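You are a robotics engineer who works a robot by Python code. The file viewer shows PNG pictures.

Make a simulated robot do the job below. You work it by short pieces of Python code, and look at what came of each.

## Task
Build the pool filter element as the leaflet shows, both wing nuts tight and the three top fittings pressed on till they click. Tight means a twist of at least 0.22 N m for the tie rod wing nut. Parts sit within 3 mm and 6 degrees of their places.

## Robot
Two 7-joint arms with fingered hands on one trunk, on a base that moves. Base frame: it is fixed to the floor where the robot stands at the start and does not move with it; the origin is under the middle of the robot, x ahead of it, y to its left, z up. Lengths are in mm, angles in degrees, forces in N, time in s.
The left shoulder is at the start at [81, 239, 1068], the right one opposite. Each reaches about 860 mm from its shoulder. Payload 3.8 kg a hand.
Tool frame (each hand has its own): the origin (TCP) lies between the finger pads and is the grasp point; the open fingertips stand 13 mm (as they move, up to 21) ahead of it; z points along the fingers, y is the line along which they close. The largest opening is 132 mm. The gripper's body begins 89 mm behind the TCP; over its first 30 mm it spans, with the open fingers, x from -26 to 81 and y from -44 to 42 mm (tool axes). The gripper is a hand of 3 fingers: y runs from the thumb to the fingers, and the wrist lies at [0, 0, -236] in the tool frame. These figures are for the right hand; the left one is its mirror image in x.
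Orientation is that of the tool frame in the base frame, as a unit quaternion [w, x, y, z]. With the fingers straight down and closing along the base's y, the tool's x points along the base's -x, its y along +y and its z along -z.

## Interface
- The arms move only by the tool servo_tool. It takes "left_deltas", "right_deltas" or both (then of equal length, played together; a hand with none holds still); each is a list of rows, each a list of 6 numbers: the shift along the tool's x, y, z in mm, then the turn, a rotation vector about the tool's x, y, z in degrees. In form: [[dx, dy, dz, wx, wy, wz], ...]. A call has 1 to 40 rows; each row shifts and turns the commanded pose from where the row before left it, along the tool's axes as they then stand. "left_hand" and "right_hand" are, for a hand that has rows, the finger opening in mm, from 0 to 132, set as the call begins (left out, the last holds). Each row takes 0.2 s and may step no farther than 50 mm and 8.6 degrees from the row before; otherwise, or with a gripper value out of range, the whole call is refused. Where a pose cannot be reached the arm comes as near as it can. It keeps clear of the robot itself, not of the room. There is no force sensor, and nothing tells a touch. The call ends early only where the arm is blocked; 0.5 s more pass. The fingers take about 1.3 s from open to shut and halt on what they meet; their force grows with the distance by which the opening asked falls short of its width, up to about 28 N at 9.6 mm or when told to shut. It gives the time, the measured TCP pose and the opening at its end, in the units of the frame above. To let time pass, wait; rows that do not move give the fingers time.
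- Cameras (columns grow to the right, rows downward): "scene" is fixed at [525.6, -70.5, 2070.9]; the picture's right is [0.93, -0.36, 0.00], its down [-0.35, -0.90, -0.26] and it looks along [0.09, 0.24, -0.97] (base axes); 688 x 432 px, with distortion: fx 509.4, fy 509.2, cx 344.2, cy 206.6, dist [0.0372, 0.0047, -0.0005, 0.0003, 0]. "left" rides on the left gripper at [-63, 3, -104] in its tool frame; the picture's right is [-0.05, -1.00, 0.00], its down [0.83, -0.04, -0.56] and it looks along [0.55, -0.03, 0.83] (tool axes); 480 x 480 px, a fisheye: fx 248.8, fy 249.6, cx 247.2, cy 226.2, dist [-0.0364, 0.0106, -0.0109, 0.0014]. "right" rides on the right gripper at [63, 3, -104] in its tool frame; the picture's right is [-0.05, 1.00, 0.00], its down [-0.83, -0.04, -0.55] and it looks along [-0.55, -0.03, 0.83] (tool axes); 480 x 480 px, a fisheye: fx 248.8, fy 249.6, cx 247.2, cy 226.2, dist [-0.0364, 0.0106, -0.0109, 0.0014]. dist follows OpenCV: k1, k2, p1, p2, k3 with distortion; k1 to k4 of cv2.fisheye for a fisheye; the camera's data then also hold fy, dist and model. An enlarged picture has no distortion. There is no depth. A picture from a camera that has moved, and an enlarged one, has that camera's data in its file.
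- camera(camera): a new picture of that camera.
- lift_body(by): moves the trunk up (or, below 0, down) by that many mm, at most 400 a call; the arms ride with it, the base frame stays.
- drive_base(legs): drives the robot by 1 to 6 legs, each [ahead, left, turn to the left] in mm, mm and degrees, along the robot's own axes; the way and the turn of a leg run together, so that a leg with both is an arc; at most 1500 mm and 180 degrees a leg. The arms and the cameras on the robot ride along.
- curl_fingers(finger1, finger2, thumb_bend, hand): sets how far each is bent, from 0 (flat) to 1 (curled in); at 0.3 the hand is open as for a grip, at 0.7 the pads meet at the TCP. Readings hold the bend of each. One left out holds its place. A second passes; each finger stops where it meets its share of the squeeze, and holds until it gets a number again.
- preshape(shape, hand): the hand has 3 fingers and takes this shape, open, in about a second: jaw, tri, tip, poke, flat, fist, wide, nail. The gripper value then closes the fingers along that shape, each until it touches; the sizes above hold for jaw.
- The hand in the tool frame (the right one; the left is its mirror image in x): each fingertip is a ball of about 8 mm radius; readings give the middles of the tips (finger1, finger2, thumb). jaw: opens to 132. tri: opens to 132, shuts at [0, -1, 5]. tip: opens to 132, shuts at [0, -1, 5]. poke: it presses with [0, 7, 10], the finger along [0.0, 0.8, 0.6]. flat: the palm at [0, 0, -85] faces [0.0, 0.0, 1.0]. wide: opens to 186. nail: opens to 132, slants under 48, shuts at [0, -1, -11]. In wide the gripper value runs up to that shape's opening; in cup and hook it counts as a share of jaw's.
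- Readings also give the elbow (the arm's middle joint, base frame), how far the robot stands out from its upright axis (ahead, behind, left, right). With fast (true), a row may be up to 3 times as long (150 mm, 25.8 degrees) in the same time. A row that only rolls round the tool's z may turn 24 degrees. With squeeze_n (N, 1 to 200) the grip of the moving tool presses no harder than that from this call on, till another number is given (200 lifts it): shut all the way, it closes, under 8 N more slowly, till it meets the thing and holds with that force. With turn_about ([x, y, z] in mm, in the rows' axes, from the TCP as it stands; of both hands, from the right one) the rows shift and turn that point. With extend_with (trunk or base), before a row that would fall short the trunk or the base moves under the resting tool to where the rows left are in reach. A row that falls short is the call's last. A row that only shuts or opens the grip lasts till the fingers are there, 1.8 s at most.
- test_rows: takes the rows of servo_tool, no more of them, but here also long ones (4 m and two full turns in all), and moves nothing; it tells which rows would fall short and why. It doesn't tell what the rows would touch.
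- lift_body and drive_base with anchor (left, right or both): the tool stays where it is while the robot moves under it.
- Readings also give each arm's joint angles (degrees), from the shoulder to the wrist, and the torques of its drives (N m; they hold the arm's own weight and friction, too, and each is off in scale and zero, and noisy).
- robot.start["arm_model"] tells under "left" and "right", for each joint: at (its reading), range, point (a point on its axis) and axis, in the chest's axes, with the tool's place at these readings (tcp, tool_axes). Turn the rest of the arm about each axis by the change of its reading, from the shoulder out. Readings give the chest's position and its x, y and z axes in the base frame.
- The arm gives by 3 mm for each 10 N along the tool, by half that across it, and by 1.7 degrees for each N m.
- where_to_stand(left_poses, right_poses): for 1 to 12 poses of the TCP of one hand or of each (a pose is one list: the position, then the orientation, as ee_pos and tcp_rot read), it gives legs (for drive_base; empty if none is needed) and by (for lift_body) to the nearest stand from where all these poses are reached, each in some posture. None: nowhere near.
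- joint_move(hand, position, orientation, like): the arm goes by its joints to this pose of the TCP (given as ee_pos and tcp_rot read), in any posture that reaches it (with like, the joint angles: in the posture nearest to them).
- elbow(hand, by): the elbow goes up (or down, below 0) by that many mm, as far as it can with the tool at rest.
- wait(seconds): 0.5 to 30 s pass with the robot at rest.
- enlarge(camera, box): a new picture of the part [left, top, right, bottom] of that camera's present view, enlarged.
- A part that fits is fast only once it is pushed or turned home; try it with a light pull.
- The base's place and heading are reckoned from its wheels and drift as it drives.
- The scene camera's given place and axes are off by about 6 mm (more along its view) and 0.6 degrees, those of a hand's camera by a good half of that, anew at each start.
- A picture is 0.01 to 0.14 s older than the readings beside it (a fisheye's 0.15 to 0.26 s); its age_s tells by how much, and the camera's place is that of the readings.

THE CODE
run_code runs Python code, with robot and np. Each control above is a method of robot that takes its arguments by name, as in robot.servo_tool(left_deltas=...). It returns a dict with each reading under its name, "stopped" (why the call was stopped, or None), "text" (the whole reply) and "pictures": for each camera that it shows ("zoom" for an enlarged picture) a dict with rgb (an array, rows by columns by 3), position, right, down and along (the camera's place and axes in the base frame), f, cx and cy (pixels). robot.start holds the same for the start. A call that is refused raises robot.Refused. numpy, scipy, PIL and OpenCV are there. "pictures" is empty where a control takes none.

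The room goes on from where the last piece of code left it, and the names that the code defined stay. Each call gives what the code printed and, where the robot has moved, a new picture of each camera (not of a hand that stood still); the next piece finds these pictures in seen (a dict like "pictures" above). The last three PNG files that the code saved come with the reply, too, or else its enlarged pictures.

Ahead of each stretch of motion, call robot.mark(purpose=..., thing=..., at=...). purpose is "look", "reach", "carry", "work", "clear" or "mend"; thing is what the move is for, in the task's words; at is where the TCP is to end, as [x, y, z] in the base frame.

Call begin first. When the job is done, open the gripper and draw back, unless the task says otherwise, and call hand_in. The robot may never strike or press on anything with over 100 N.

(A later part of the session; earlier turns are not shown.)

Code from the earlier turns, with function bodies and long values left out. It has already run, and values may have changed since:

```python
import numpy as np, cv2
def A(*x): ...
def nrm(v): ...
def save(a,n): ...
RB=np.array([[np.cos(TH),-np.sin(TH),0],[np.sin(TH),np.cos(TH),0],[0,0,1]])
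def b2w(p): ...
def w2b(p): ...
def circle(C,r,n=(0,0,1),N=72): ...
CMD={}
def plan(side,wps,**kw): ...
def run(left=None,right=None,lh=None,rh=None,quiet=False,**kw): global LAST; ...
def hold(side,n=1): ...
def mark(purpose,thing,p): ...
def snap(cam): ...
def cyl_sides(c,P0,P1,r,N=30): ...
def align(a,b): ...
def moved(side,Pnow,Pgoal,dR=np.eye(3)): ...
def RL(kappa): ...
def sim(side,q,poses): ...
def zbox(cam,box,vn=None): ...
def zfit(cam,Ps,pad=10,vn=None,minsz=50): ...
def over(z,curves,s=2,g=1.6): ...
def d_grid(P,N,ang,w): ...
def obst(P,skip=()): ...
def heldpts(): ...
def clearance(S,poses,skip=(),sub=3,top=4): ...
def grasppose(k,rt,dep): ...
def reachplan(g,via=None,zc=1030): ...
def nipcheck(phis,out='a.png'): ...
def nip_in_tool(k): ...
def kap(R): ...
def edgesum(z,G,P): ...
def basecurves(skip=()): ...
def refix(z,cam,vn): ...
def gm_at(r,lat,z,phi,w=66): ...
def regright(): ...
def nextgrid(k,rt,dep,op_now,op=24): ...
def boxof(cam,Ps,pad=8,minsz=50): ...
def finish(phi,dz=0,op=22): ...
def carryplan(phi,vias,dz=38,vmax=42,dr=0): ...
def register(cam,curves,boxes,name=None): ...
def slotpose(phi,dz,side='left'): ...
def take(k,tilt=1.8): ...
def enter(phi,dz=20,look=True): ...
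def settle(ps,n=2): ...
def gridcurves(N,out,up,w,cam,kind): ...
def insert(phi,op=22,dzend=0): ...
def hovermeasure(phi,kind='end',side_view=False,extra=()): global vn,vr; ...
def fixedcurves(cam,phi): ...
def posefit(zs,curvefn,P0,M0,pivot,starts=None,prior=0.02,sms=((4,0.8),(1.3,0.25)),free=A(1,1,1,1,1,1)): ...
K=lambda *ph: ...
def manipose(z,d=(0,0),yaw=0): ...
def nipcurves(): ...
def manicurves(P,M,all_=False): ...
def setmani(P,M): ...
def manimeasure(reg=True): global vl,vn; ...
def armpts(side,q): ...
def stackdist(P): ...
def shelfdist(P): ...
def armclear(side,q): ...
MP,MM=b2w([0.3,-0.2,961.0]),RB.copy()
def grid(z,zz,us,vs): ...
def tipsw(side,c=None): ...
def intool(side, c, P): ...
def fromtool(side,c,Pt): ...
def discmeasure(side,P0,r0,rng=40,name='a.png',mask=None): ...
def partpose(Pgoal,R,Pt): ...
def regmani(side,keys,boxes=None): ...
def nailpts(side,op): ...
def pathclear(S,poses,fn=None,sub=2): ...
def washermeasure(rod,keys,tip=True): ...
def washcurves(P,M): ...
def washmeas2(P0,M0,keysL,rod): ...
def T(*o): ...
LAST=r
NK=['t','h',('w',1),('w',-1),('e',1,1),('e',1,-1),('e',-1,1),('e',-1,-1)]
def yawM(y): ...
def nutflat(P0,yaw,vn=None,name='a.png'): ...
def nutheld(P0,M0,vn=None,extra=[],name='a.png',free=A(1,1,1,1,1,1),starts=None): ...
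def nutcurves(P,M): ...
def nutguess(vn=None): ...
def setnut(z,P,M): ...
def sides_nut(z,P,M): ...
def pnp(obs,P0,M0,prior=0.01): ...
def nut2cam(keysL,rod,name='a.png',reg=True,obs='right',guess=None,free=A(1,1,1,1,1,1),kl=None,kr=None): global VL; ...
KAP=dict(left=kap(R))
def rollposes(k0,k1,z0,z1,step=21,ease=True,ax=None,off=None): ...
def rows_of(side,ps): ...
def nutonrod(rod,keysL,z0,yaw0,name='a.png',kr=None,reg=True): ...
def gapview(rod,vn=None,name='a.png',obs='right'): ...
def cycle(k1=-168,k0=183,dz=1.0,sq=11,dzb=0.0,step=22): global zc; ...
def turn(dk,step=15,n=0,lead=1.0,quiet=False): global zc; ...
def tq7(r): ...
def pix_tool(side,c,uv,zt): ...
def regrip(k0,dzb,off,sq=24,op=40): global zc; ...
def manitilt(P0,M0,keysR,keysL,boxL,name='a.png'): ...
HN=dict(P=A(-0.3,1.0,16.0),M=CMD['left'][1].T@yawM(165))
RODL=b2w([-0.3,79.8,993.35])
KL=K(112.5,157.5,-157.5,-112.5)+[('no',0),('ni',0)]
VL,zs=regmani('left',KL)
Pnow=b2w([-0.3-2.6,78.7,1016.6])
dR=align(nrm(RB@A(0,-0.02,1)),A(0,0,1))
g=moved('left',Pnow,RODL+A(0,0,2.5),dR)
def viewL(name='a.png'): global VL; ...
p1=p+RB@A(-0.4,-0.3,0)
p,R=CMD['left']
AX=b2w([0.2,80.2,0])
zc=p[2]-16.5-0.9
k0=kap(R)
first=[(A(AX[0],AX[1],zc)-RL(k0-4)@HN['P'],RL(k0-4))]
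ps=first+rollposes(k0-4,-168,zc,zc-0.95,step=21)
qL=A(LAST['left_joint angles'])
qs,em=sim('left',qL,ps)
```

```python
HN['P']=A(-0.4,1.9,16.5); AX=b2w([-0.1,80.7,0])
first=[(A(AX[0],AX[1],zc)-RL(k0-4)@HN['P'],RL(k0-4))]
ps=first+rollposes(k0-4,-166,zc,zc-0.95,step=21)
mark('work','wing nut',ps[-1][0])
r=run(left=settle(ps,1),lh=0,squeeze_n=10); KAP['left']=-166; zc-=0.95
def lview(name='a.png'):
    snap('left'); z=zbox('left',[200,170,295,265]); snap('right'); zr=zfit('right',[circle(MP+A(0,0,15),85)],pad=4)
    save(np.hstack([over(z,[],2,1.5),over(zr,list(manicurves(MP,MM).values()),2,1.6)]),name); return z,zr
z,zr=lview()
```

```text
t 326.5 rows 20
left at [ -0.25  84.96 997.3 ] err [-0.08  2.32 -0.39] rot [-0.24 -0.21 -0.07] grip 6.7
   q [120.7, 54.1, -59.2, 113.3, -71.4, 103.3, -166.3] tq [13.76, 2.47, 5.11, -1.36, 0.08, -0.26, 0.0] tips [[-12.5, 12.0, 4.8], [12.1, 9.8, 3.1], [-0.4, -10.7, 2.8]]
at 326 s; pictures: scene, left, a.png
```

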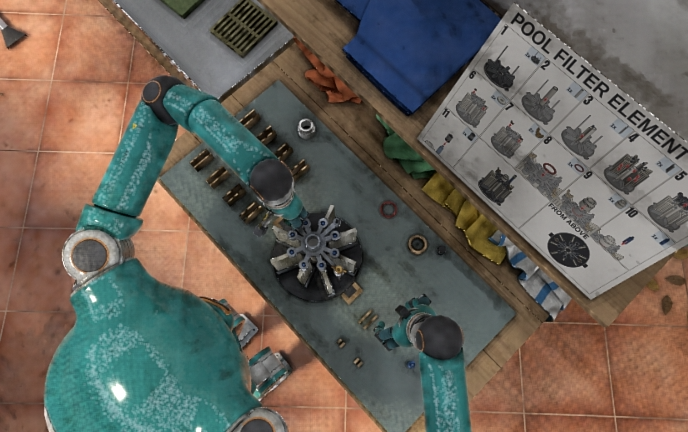

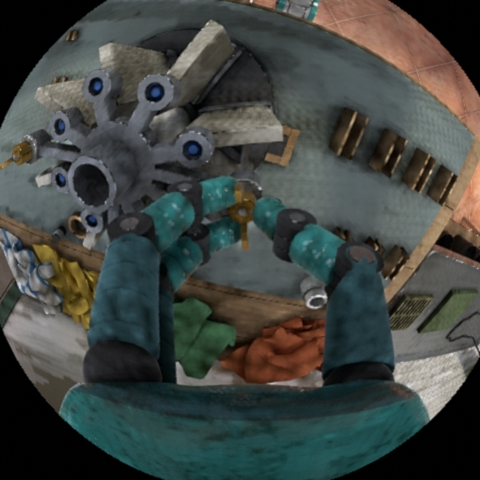

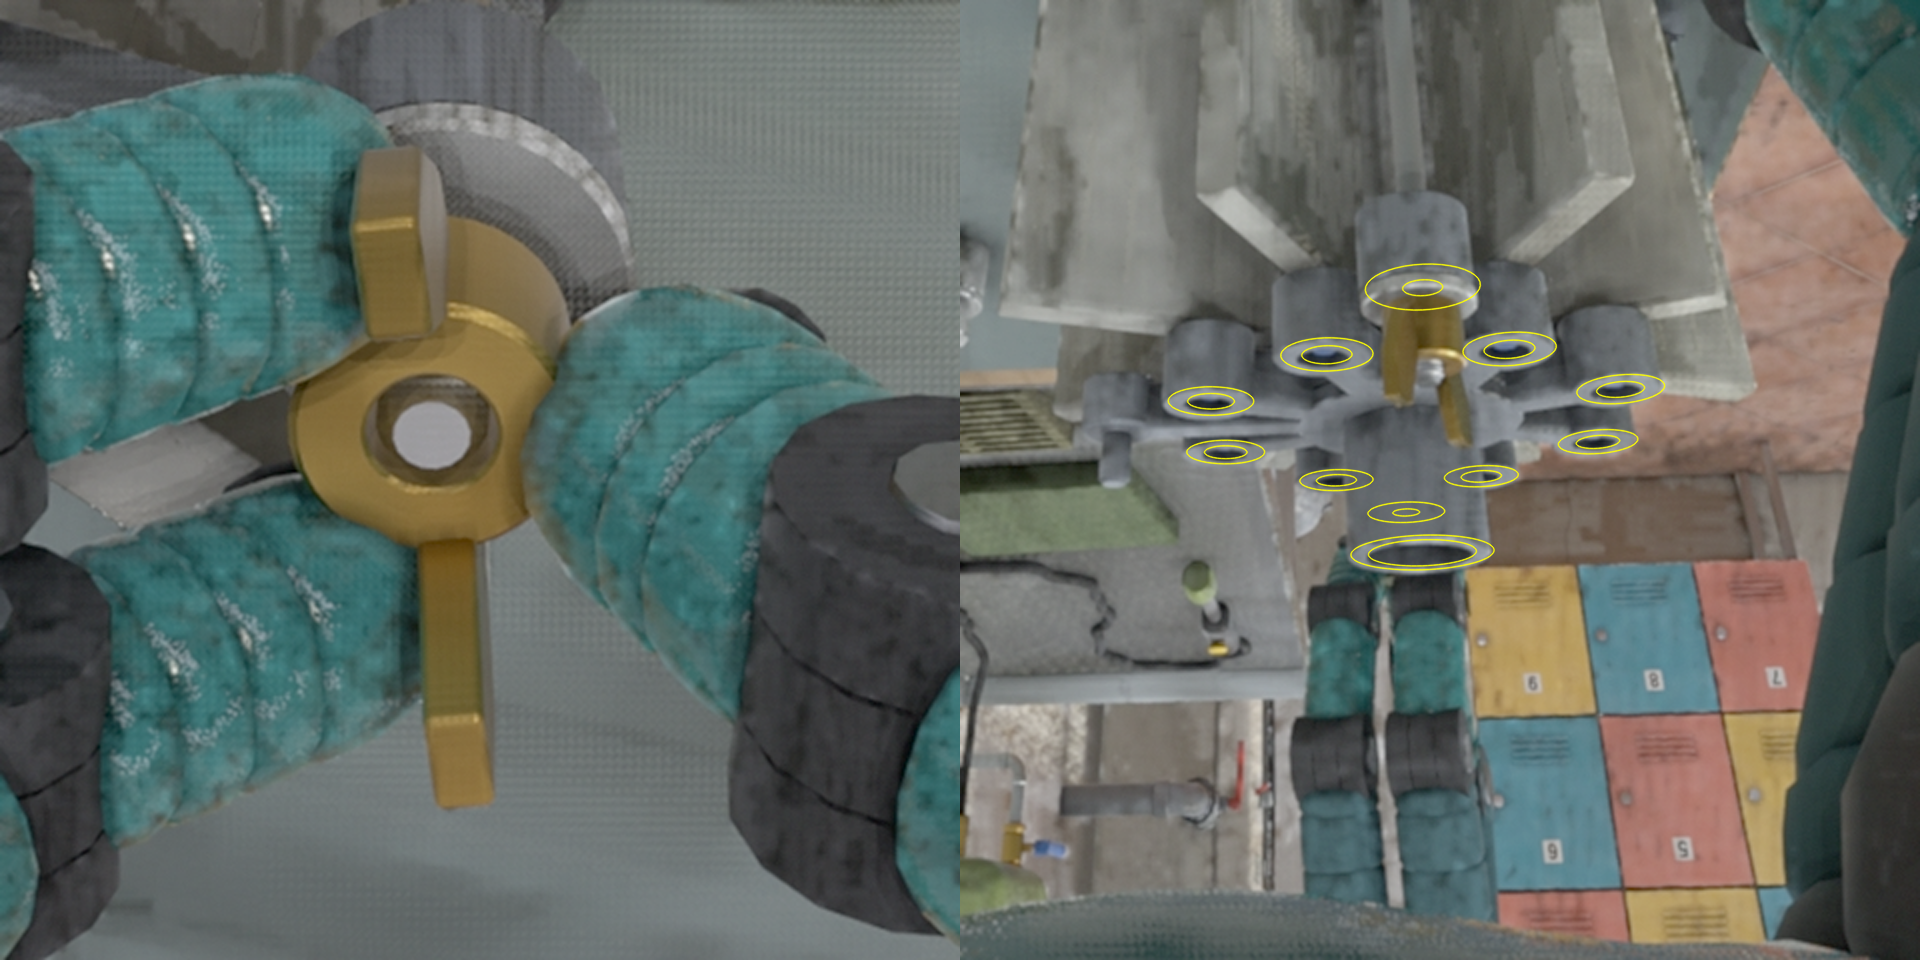

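```python
def cycle(k1=-166,k0=180,dz=1.0,sq=10,dzb=0.0,off=(-1.2,0.8,16.5),step=22):
    global zc
    r_=hold('left',1); HN['P']=A(off); zc+=dzb
    r_+=[(A(AX[0],AX[1],zc)-RL(KAP['left']+5)@HN['P'],RL(KAP['left']+5))]+rollposes(KAP['left']+5,k0,zc,zc,step=23.5)
    run(left=r_,lh=40,quiet=True); KAP['left']=k0
    run(left=hold('left',2),lh=0,squeeze_n=sq)
    ps=rollposes(k0,k1,zc,zc-dz,step=step)
    r=run(left=ps); KAP['left']=k1; zc-=dz
    return r
print(zc+16.5)
r=cycle()
z,zr=lview('b.png')
r=cycle()
r=run(left=hold('left',1),quiet=True)
z,zr=lview()
```

```text
997.6863960808023
t 333.7 rows 2
left at [  1.86  81.94 995.  ] err [ 0.76  0.44 -2.69] rot [-0.07  0.25 -0.39] grip 6.4
   q [157.3, 57.5, -107.1, 113.0, -53.3, 73.8, 164.1] tq [12.28, 1.14, 5.07, -3.25, 0.18, 0.09, -0.04] tips [[-11.7, 12.4, 5.4], [12.2, 5.4, 4.2], [-0.1, -12.0, 4.1]]
t 337.7 rows 18
left at [  1.59  83.13 994.3 ] err [ 0.72  1.36 -2.39] rot [ 0.21 -0.25 -0.28] grip 5.5
   q [120.5, 53.6, -59.7, 113.0, -71.9, 103.3, -166.4] tq [13.68, 2.93, 6.01, -0.85, 0.45, -0.45, -0.05] tips [[-12.4, 12.5, 5.4], [12.6, 6.3, 5.6], [-0.1, -12.0, 4.1]]
t 344.8 rows 2
left at [  1.75  82.2  994.8 ] err [ 0.65  0.7  -1.89] rot [ 0.02  0.11 -0.39] grip 10.0
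   q [156.5, 57.4, -106.6, 113.1, -53.8, 73.9, 164.6] tq [12.51, 1.2, 4.79, -3.47, -0.01, 0.13, -0.03] tips [[-12.4, 17.2, 6.1], [12.5, 8.8, 6.0], [0.2, -15.5, 4.3]]
t 349.1 rows 18
left at [  1.58  83.35 993.8 ] err [ 0.7   1.59 -1.89] rot [-0.02 -0.23 -0.43] grip 8.5
   q [120.2, 53.7, -59.4, 113.2, -72.1, 103.2, -166.6] tq [14.67, 2.06, 5.86, -1.44, 0.41, -0.37, -0.01] tips [[-11.8, 12.3, 4.6], [11.8, 4.2, 3.9], [0.2, -12.0, 2.9]]
at 350 s; pictures: scene, left, b.png, a.png
```

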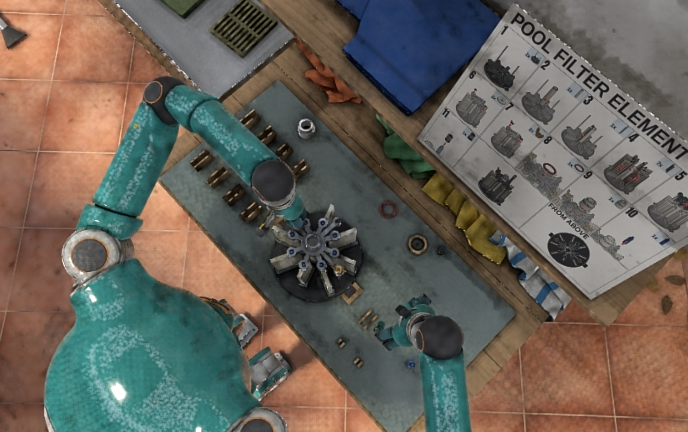

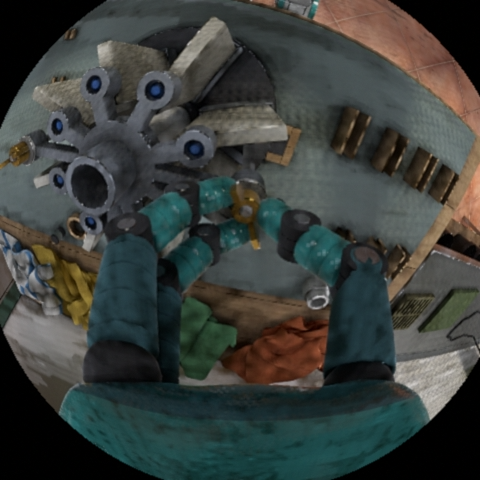

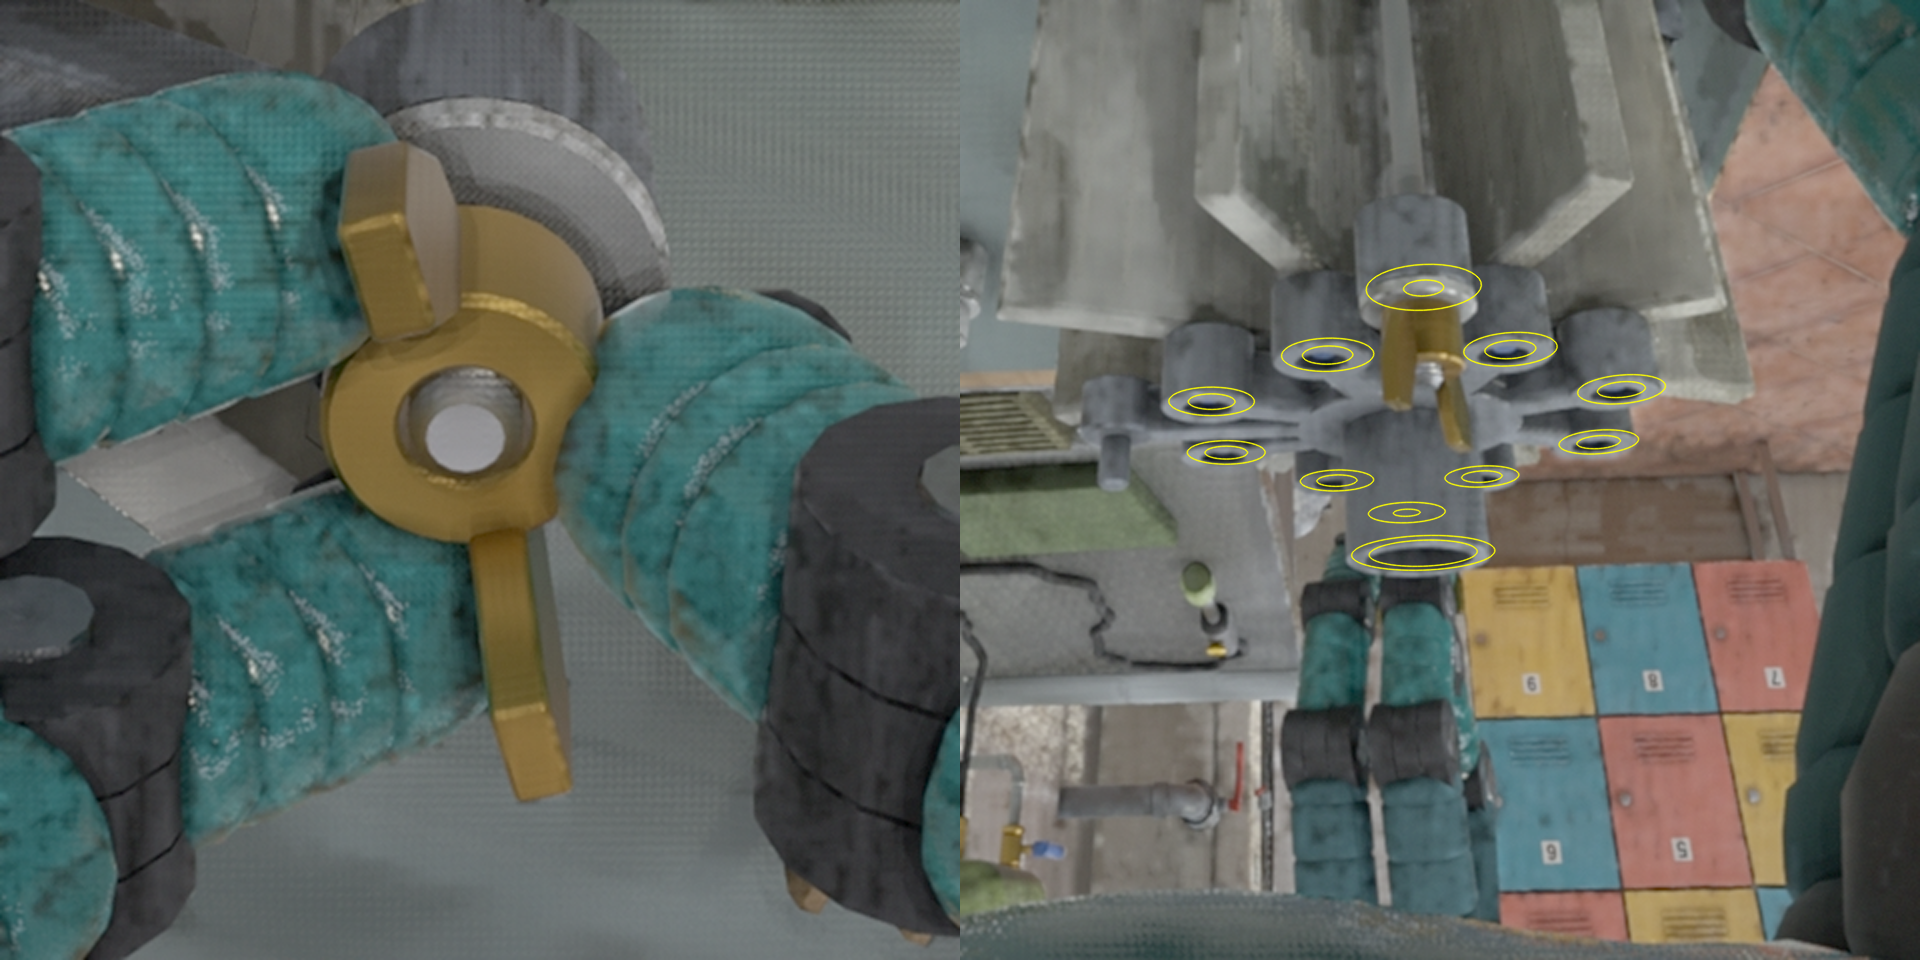

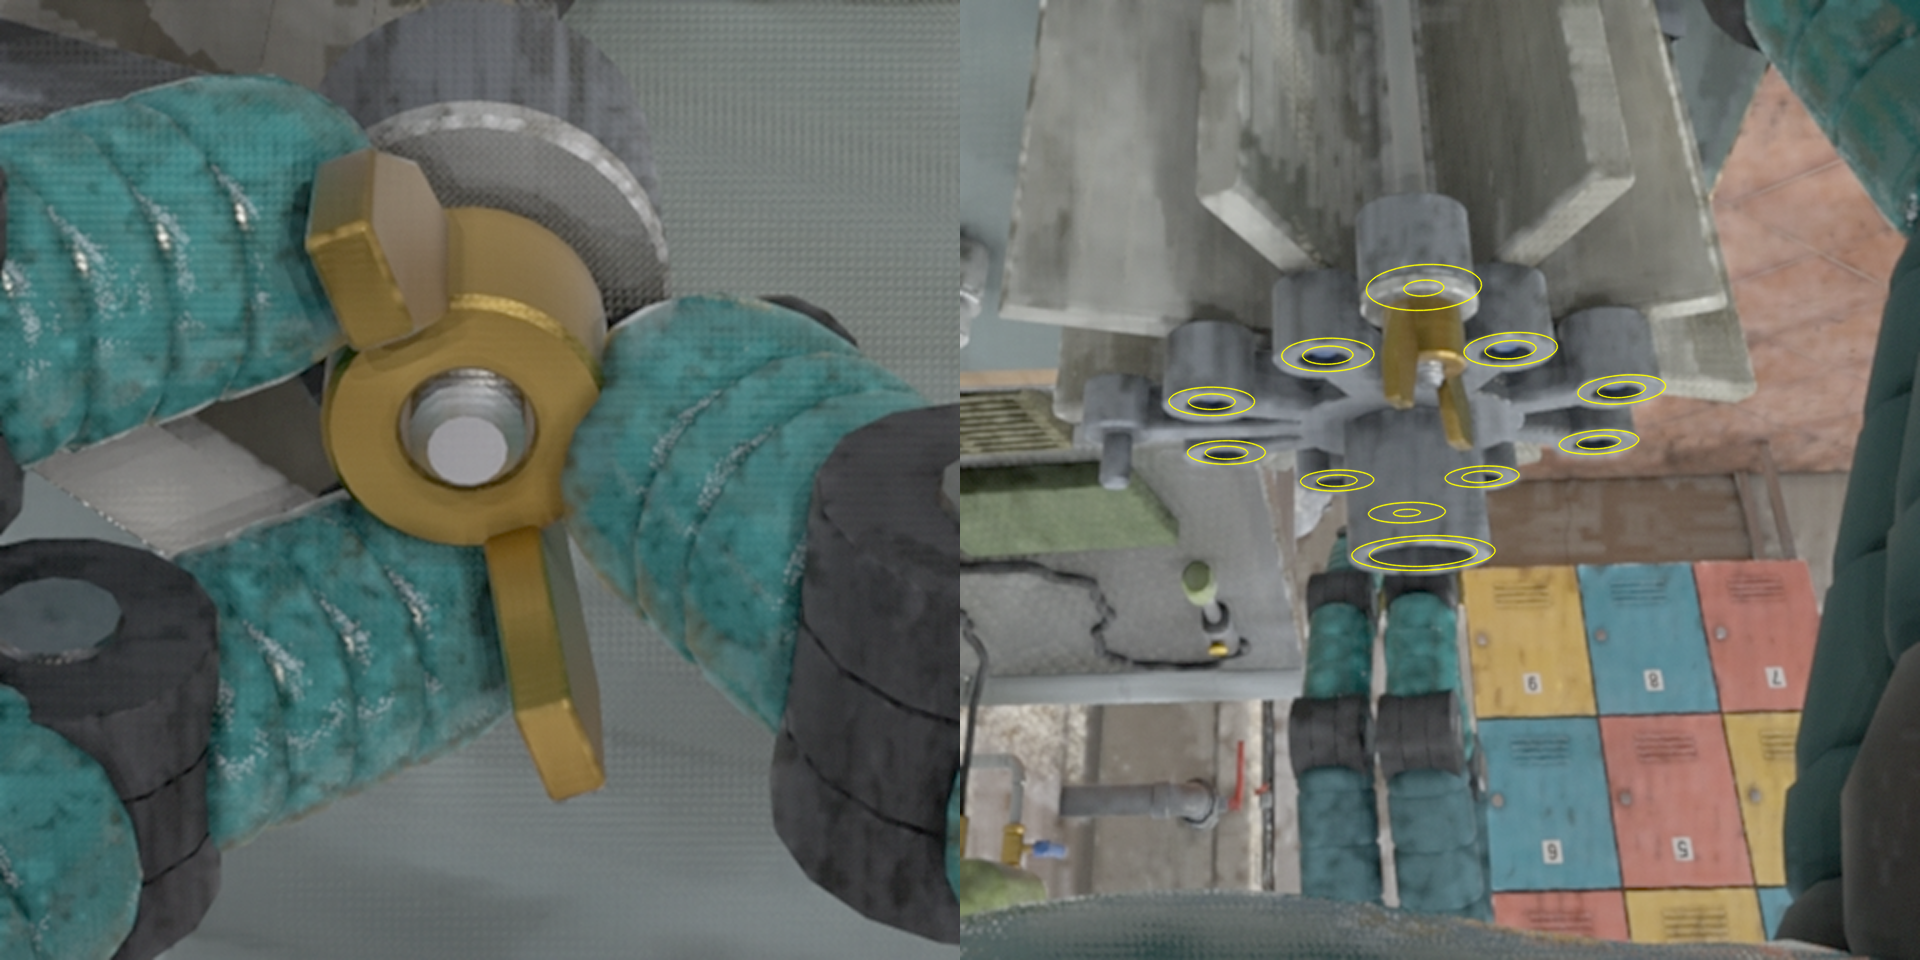

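```python
r=cycle(k1=-171,k0=32,dz=0.55,sq=10,dzb=0.5,off=(-0.8,0.7,16.5))
r=run(left=hold('left',1),quiet=True)
z,zr=lview('b.png')
r=regrip(183,0.0,(-1.2,0.7,16.5),sq=20)
r=run(left=hold('left',1))
z,zr=lview()
```

```text
t 355.4 rows 2
left at [ -0.07  79.59 995.1 ] err [ 0.34 -0.09 -1.09] rot [ 0.22  0.13 -0.58] grip 5.2
   q [137.7, 58.3, -82.5, 113.3, -63.7, 87.8, 25.3] tq [13.69, 2.3, 5.72, -3.17, -0.28, 0.09, -0.02] tips [[-11.6, 11.0, 6.2], [12.2, 8.0, 5.1], [0.1, -12.5, 4.4]]
t 358.3 rows 12
left at [  1.46  82.54 993.7 ] err [ 0.88  1.02 -1.94] rot [-0.01 -0.11 -0.43] grip 4.4
   q [120.0, 53.5, -59.1, 113.2, -72.1, 103.3, -171.6] tq [13.78, 2.81, 4.78, -1.43, 0.2, 0.16, -0.01] tips [[-11.6, 11.0, 6.2], [12.3, 6.7, 4.9], [0.1, -12.5, 4.4]]
t 365.9 rows 2
left at [  2.    82.53 993.6 ] err [ 0.94  1.07 -2.04] rot [ 0.09 -0.13 -0.35] grip 6.5
   q [156.7, 57.4, -106.9, 113.3, -53.9, 73.4, 167.5] tq [12.07, 1.15, 4.74, -3.26, 0.03, 0.18, -0.04] tips [[-12.4, 13.1, 5.1], [12.1, 5.9, 4.7], [0.1, -14.4, 4.6]]
t 366.5 rows 1
left at [  2.28  82.96 993.  ] err [ 1.22  1.5  -2.64] rot [ 0.09 -0.13 -0.35] grip 6.4
   q [156.6, 57.4, -106.9, 113.4, -53.9, 73.4, 167.5] tq [12.22, 1.87, 5.24, -2.79, 0.26, 0.04, -0.03] tips [[-12.3, 10.9, 5.2], [12.1, 6.7, 3.1], [0.5, -11.9, 2.4]]
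at 367 s; pictures: scene, left, b.png, a.png
```

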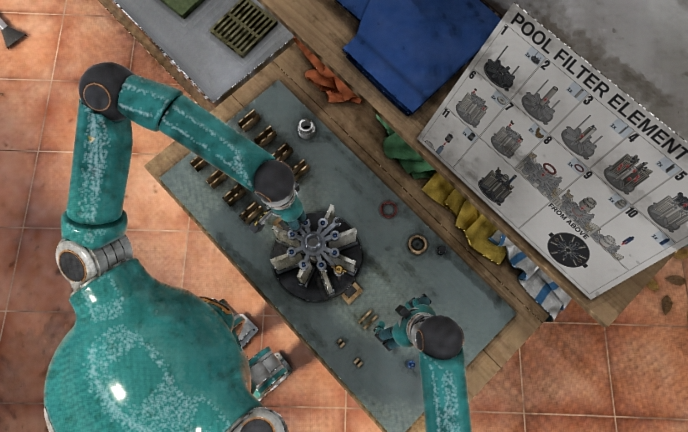

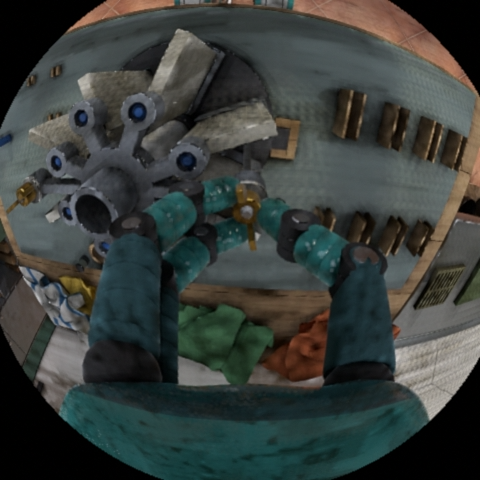

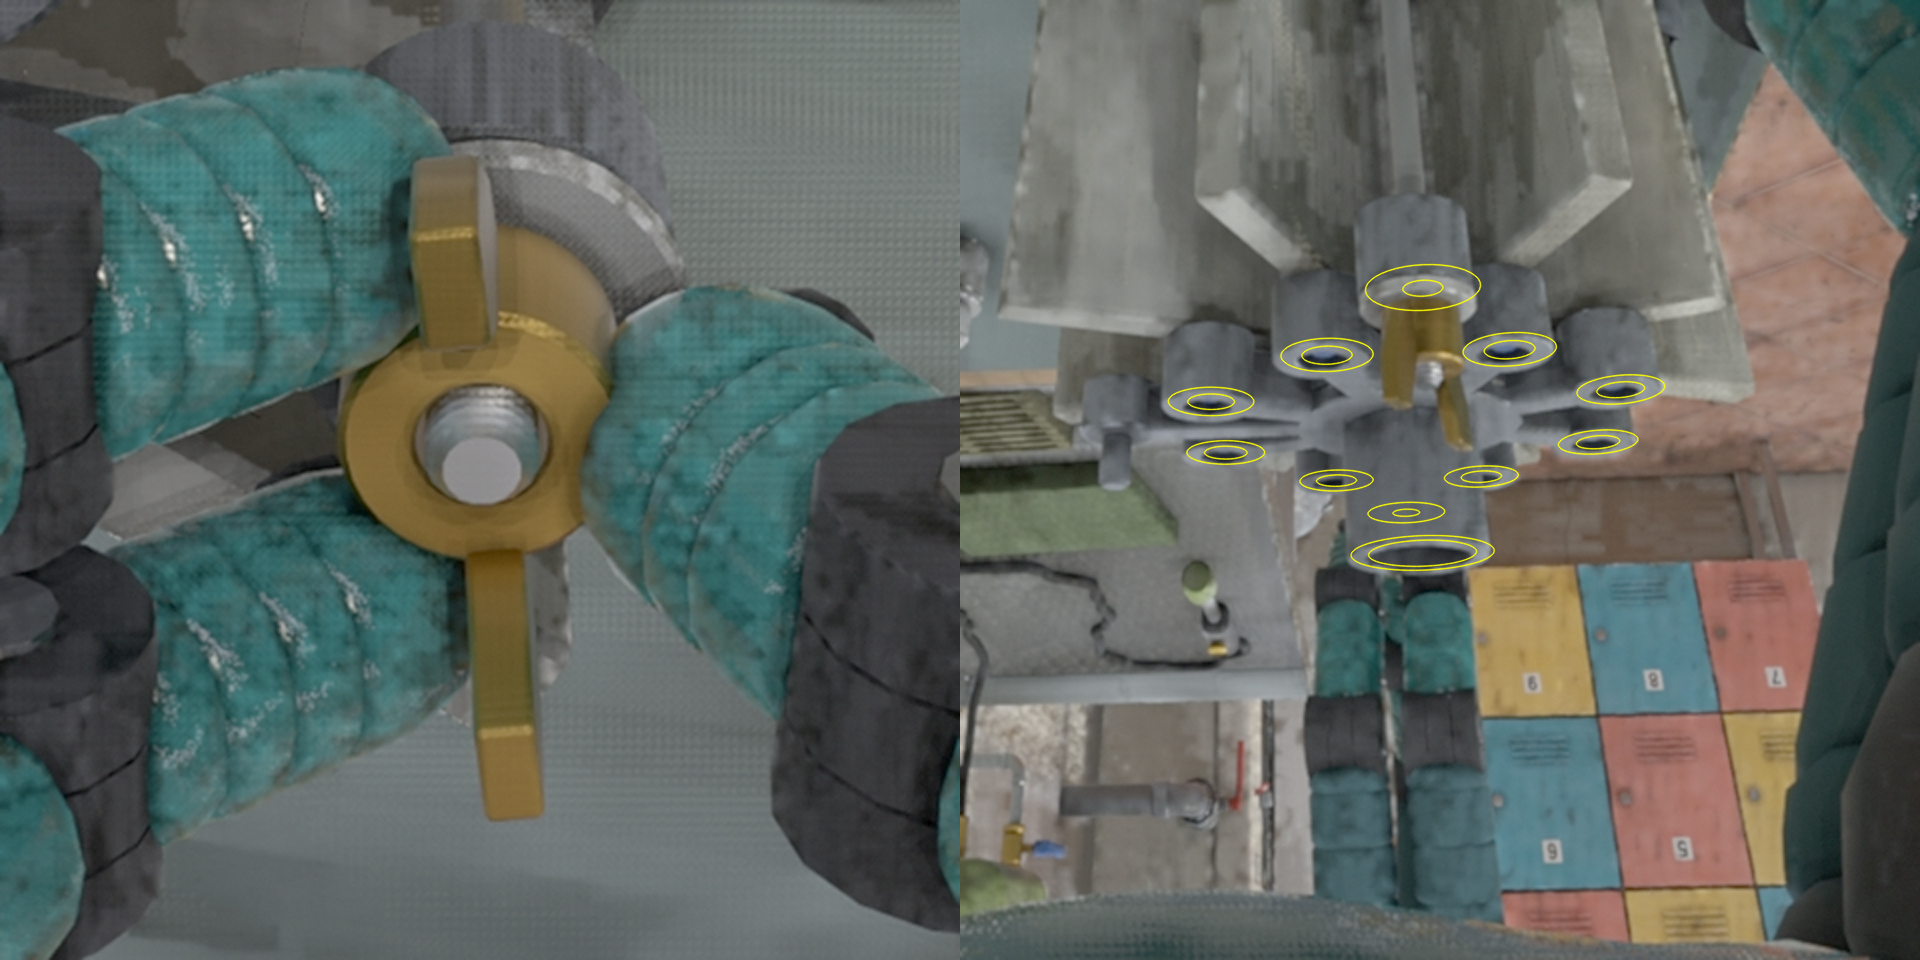

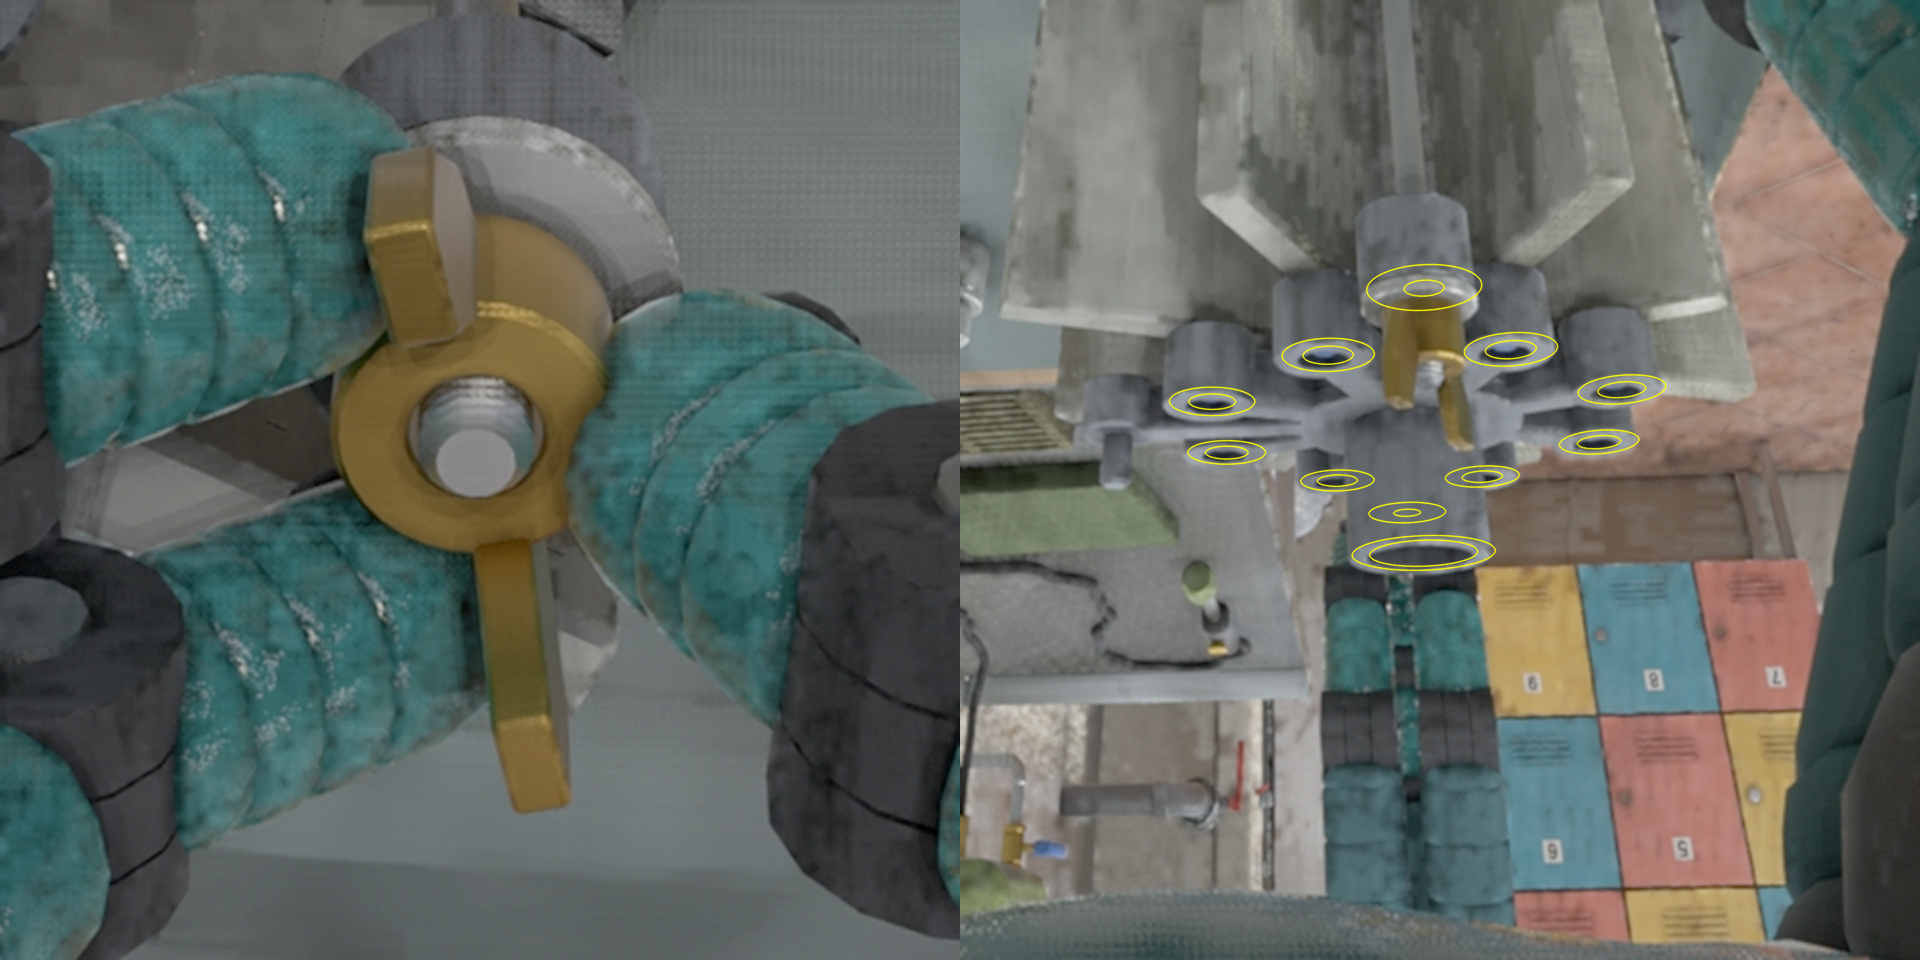

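```python
zc-=0.8
ps=[(A(AX[0],AX[1],zc)-RL(KAP['left']-6)@HN['P'],RL(KAP['left']-6))]+rollposes(KAP['left']-6,KAP['left']-90,zc,zc-0.25,step=18)
r=run(left=ps); KAP['left']-=90; zc-=0.25
for i in range(12):
    if tq7(r)<-0.17 or KAP['left']<-150: break
    r=turn(21,step=10.5)
print(KAP)
z,zr=lview()
```

```text
t 368.5 rows 8
left at [  0.67  78.21 993.8 ] err [ 0.01 -1.32 -0.79] rot [-0.03 -0.16 -0.52] grip 6.4
   q [144.8, 58.6, -91.4, 113.5, -60.5, 82.1, 83.4] tq [12.4, 3.53, 4.73, -2.43, -0.32, 0.99, -0.11] tips [[-12.3, 10.9, 5.2], [11.7, 4.5, 3.9], [0.5, -11.9, 2.4]]
t 369.2 rows 2
left at [  0.25  79.03 993.4 ] err [ 0.05 -0.31 -1.13] rot [-0.05  0.1  -0.53] grip 6.4
   q [142.4, 58.5, -88.5, 113.5, -61.5, 83.8, 63.5] tq [13.63, 2.72, 4.86, -2.66, -0.2, 1.13, -0.11] tips [[-12.3, 10.9, 5.2], [11.7, 4.5, 3.9], [0.5, -11.9, 2.4]]
t 370.0 rows 2
left at [ -0.89  78.09 992.8 ] err [-0.58 -1.23 -1.67] rot [ 0.3   0.2  -0.83] grip 6.3
   q [139.6, 58.2, -84.8, 113.4, -62.8, 86.3, 43.7] tq [12.85, 3.56, 4.87, -3.66, -0.94, 0.89, -0.11] tips [[-12.3, 10.9, 5.2], [11.7, 4.5, 3.9], [0.5, -11.9, 2.4]]
t 370.8 rows 2
left at [ -3.41  78.8  991.5 ] err [-2.62 -0.7  -2.91] rot [ 0.1   0.24 -0.63] grip 6.2
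   q [137.9, 58.3, -82.6, 113.7, -63.5, 87.5, 23.4] tq [13.56, 4.31, 4.9, -3.06, -0.99, 0.71, -0.09] tips [[-12.3, 10.9, 5.2], [11.7, 4.5, 3.9], [0.5, -11.9, 2.4]]
t 371.7 rows 2
left at [ -2.87  79.87 992.8 ] err [-1.69  0.05 -1.55] rot [ 0.11 -0.01 -0.68] grip 5.5
   q [135.2, 58.1, -79.0, 113.9, -64.9, 89.6, 3.7] tq [13.23, 3.66, 5.17, -3.89, -1.1, 0.56, -0.13] tips [[-12.3, 10.9, 5.2], [12.6, 3.8, 4.8], [0.5, -11.9, 2.4]]
t 372.6 rows 2
left at [ -2.27  80.81 994.  ] err [-0.85  0.55 -0.29] rot [ 0.32  0.26 -0.53] grip 4.7
   q [133.3, 57.7, -77.0, 113.8, -65.6, 91.1, -16.8] tq [13.46, 3.49, 5.65, -2.87, -0.8, 0.0, -0.08] tips [[-12.3, 10.9, 5.2], [11.8, -0.8, 2.2], [0.2, -8.8, 2.7]]
t 373.4 rows 2
left at [ -2.5  82.1 993. ] err [-1.01  1.33 -1.24] rot [ 0.36 -0.06 -0.77] grip 4.5
   q [130.7, 57.2, -73.7, 113.9, -67.1, 93.3, -36.8] tq [13.35, 3.0, 5.89, -3.15, -0.8, 0.0, -0.08] tips [[-12.3, 10.9, 5.2], [11.8, -0.8, 2.2], [0.2, -8.8, 2.7]]
t 374.2 rows 2
left at [ -2.52  82.32 993.5 ] err [-1.15  1.06 -0.68] rot [ 0.27 -0.21 -0.7 ] grip 4.0
   q [128.7, 57.1, -71.6, 114.3, -68.1, 94.4, -57.3] tq [12.83, 2.8, 5.86, -3.04, -0.72, -0.85, -0.13] tips [[-11.2, 10.8, 5.5], [12.4, -1.7, 1.2], [0.2, -8.8, 2.7]]
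t 375.0 rows 2
left at [ -3.03  85.55 992.8 ] err [-1.95  3.88 -1.32] rot [ 0.4  -0.11 -0.25] grip 3.3
   q [126.4, 56.3, -68.6, 113.9, -69.1, 96.7, -77.2] tq [13.61, 1.93, 6.18, -3.26, -0.95, -1.05, -0.11] tips [[-11.8, 12.6, 5.8], [11.9, -2.3, 2.4], [0.2, -8.8, 2.5]]
t 375.8 rows 2
left at [ -0.75  83.22 993.6 ] err [-0.08  1.25 -0.46] rot [ 0.69 -0.26 -0.49] grip 3.7
   q [125.6, 56.0, -67.0, 113.8, -69.6, 98.0, -98.2] tq [14.05, 1.7, 6.34, -2.31, -0.21, -0.78, -0.19] tips [[-12.5, 11.9, 5.3], [11.9, -2.3, 2.4], [0.2, -8.8, 2.5]]
{'left': -96}
at 376 s; pictures: scene, left, a.png
```

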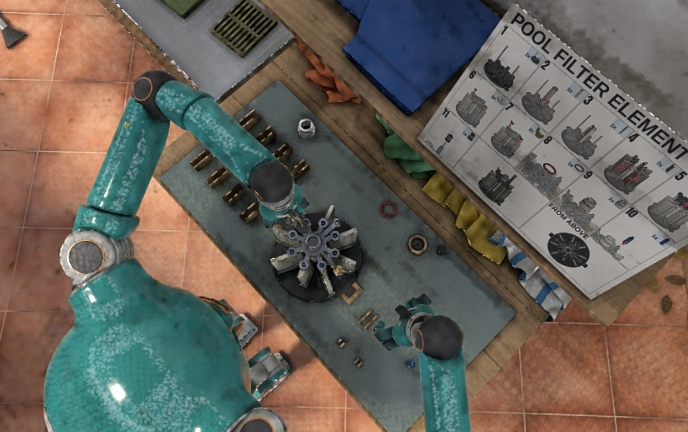

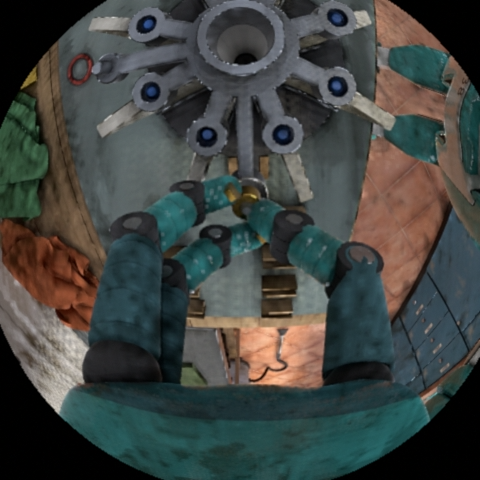

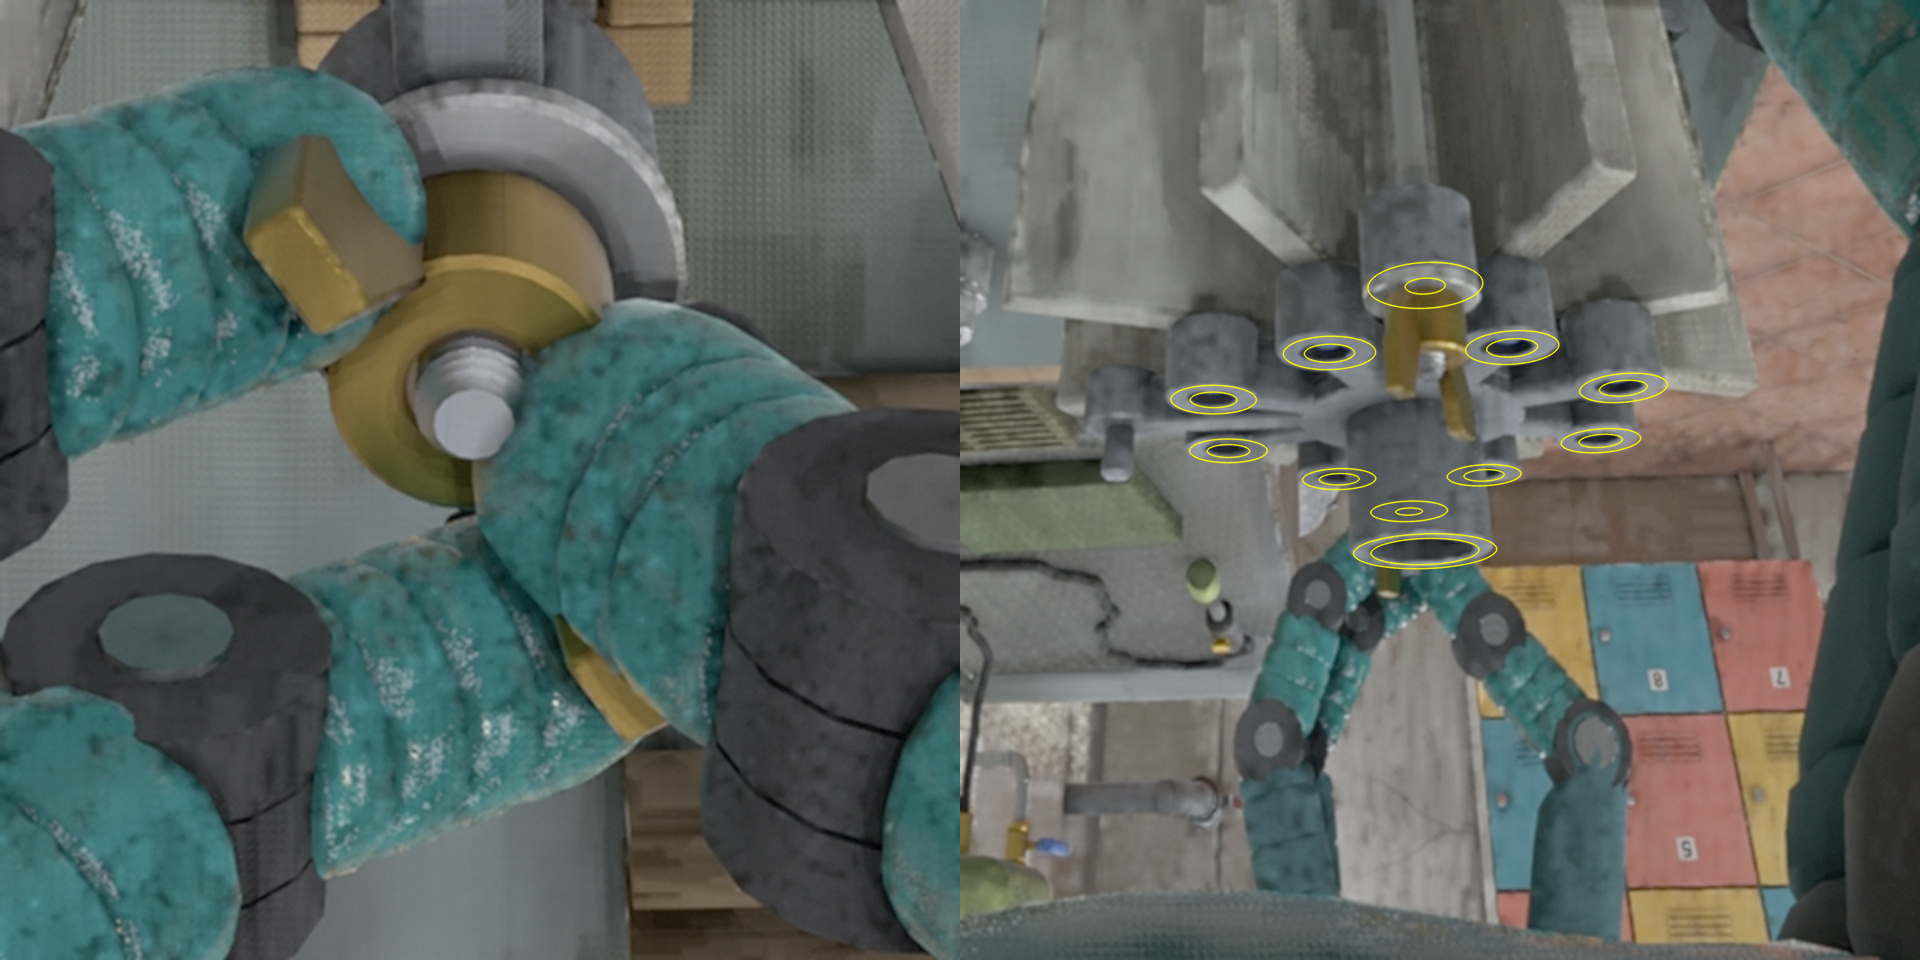

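```python
def wingyaw(z,pa,pb,zt):
    a=pix_tool('left',z,pa,zt); b=pix_tool('left',z,pb,zt); d=a-b
    return np.degrees(np.arctan2(d[1],-d[0]))
zt=993.6-1000.1
print('delta',wingyaw(z,(272/2,222/2),(345/2,318/2),zt), wingyaw(z,(272/2,222/2),(650/2,730/2),zt))
YAWL=KAP['left']+wingyaw(z,(272/2,222/2),(650/2,730/2),zt); print(YAWL)
k0=YAWL+180-65
r_=hold('left',2); HN['P']=A(0,0.5,16.5); zc=998.5-16.5+1.0
r_+=[(A(AX[0],AX[1],zc-2)-RL(KAP['left']+5)@HN['P'],RL(KAP['left']+5)),(A(AX[0],AX[1],zc)-RL(KAP['left']+12)@HN['P'],RL(KAP['left']+12))]
r_+=rollposes(KAP['left']+12,k0-8,zc,zc,step=23)
r_+=[(A(AX[0],AX[1],zc)-RL(k0-3)@A(3.5,0,16.5),RL(k0-3))]
HN['P']=A(6,-0.3,16.5)
r_+=[(A(AX[0],AX[1],zc)-RL(k0)@HN['P'],RL(k0))]
r=run(left=settle(r_,2),lh=40); KAP['left']=k0
def nutintool(name='a.png',yaw=None,zb=978.7,rod=None):
    rod=RODL if rod is None else rod
    snap('left'); z=zbox('left',[190,160,305,275])
    P0=A(rod[0],rod[1],zb)
    best=None
    P,M=posefit([(z,NK)],nutcurves,P0,yawM(yaw),P0,starts=[A(a,b,0,0,0,c) for a,b,c in ((0,0,0),(1.5,0,0),(-1.5,0,0),(0,1.5,0),(0,-1.5,0),(0,0,8),(0,0,-8))],free=A(1,1,0,0,0,1),prior=0.01)
    y=np.degrees(np.arctan2(*(RB.T@M[:,0])[[1,0]]))
    print('nut',w2b(P),'yaw',round(y,1),'delta',round((y-KAP['left'])%180,1),'in tool',intool('left',z,P))
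    save(np.hstack([over(z,[],2,1.5),over(z,list(nutcurves(P,M).values()),2,1.5)]),name); return y,intool('left',z,P)
YAWL,Pt_=nutintool(yaw=YAWL)
```

```text
delta 35.669227555776416 35.06394555740272
-60.93605444259728
t 380.1 rows 16
left at [  3.77  86.35 998.8 ] err [ 0.59  0.61 -0.7 ] rot [ 0.22  0.06 -0.21] grip 39.2
   q [140.7, 59.6, -85.6, 112.9, -62.0, 86.7, 45.5] tq [13.5, 2.03, 5.68, -2.56, -0.09, 0.06, -0.06] tips [[-11.6, 28.2, 6.1], [12.4, 27.8, 4.7], [-0.4, -29.0, 4.4]]
[(-25.08, [1.5, -0.53, -0.0, -0.0, 0.0, -0.13]), (-25.08, [1.5, -0.53, 0.0, 0.0, 0.0, -0.13]), (-25.08, [1.5, -0.53, -0.0, -0.0, -0.0, -0.13])]
nut [ -0.03  78.23 978.7 ] yaw -61.1 delta 64.9 in tool [ 8.48 -1.73 20.15]
at 380 s; pictures: scene, left, a.png
```

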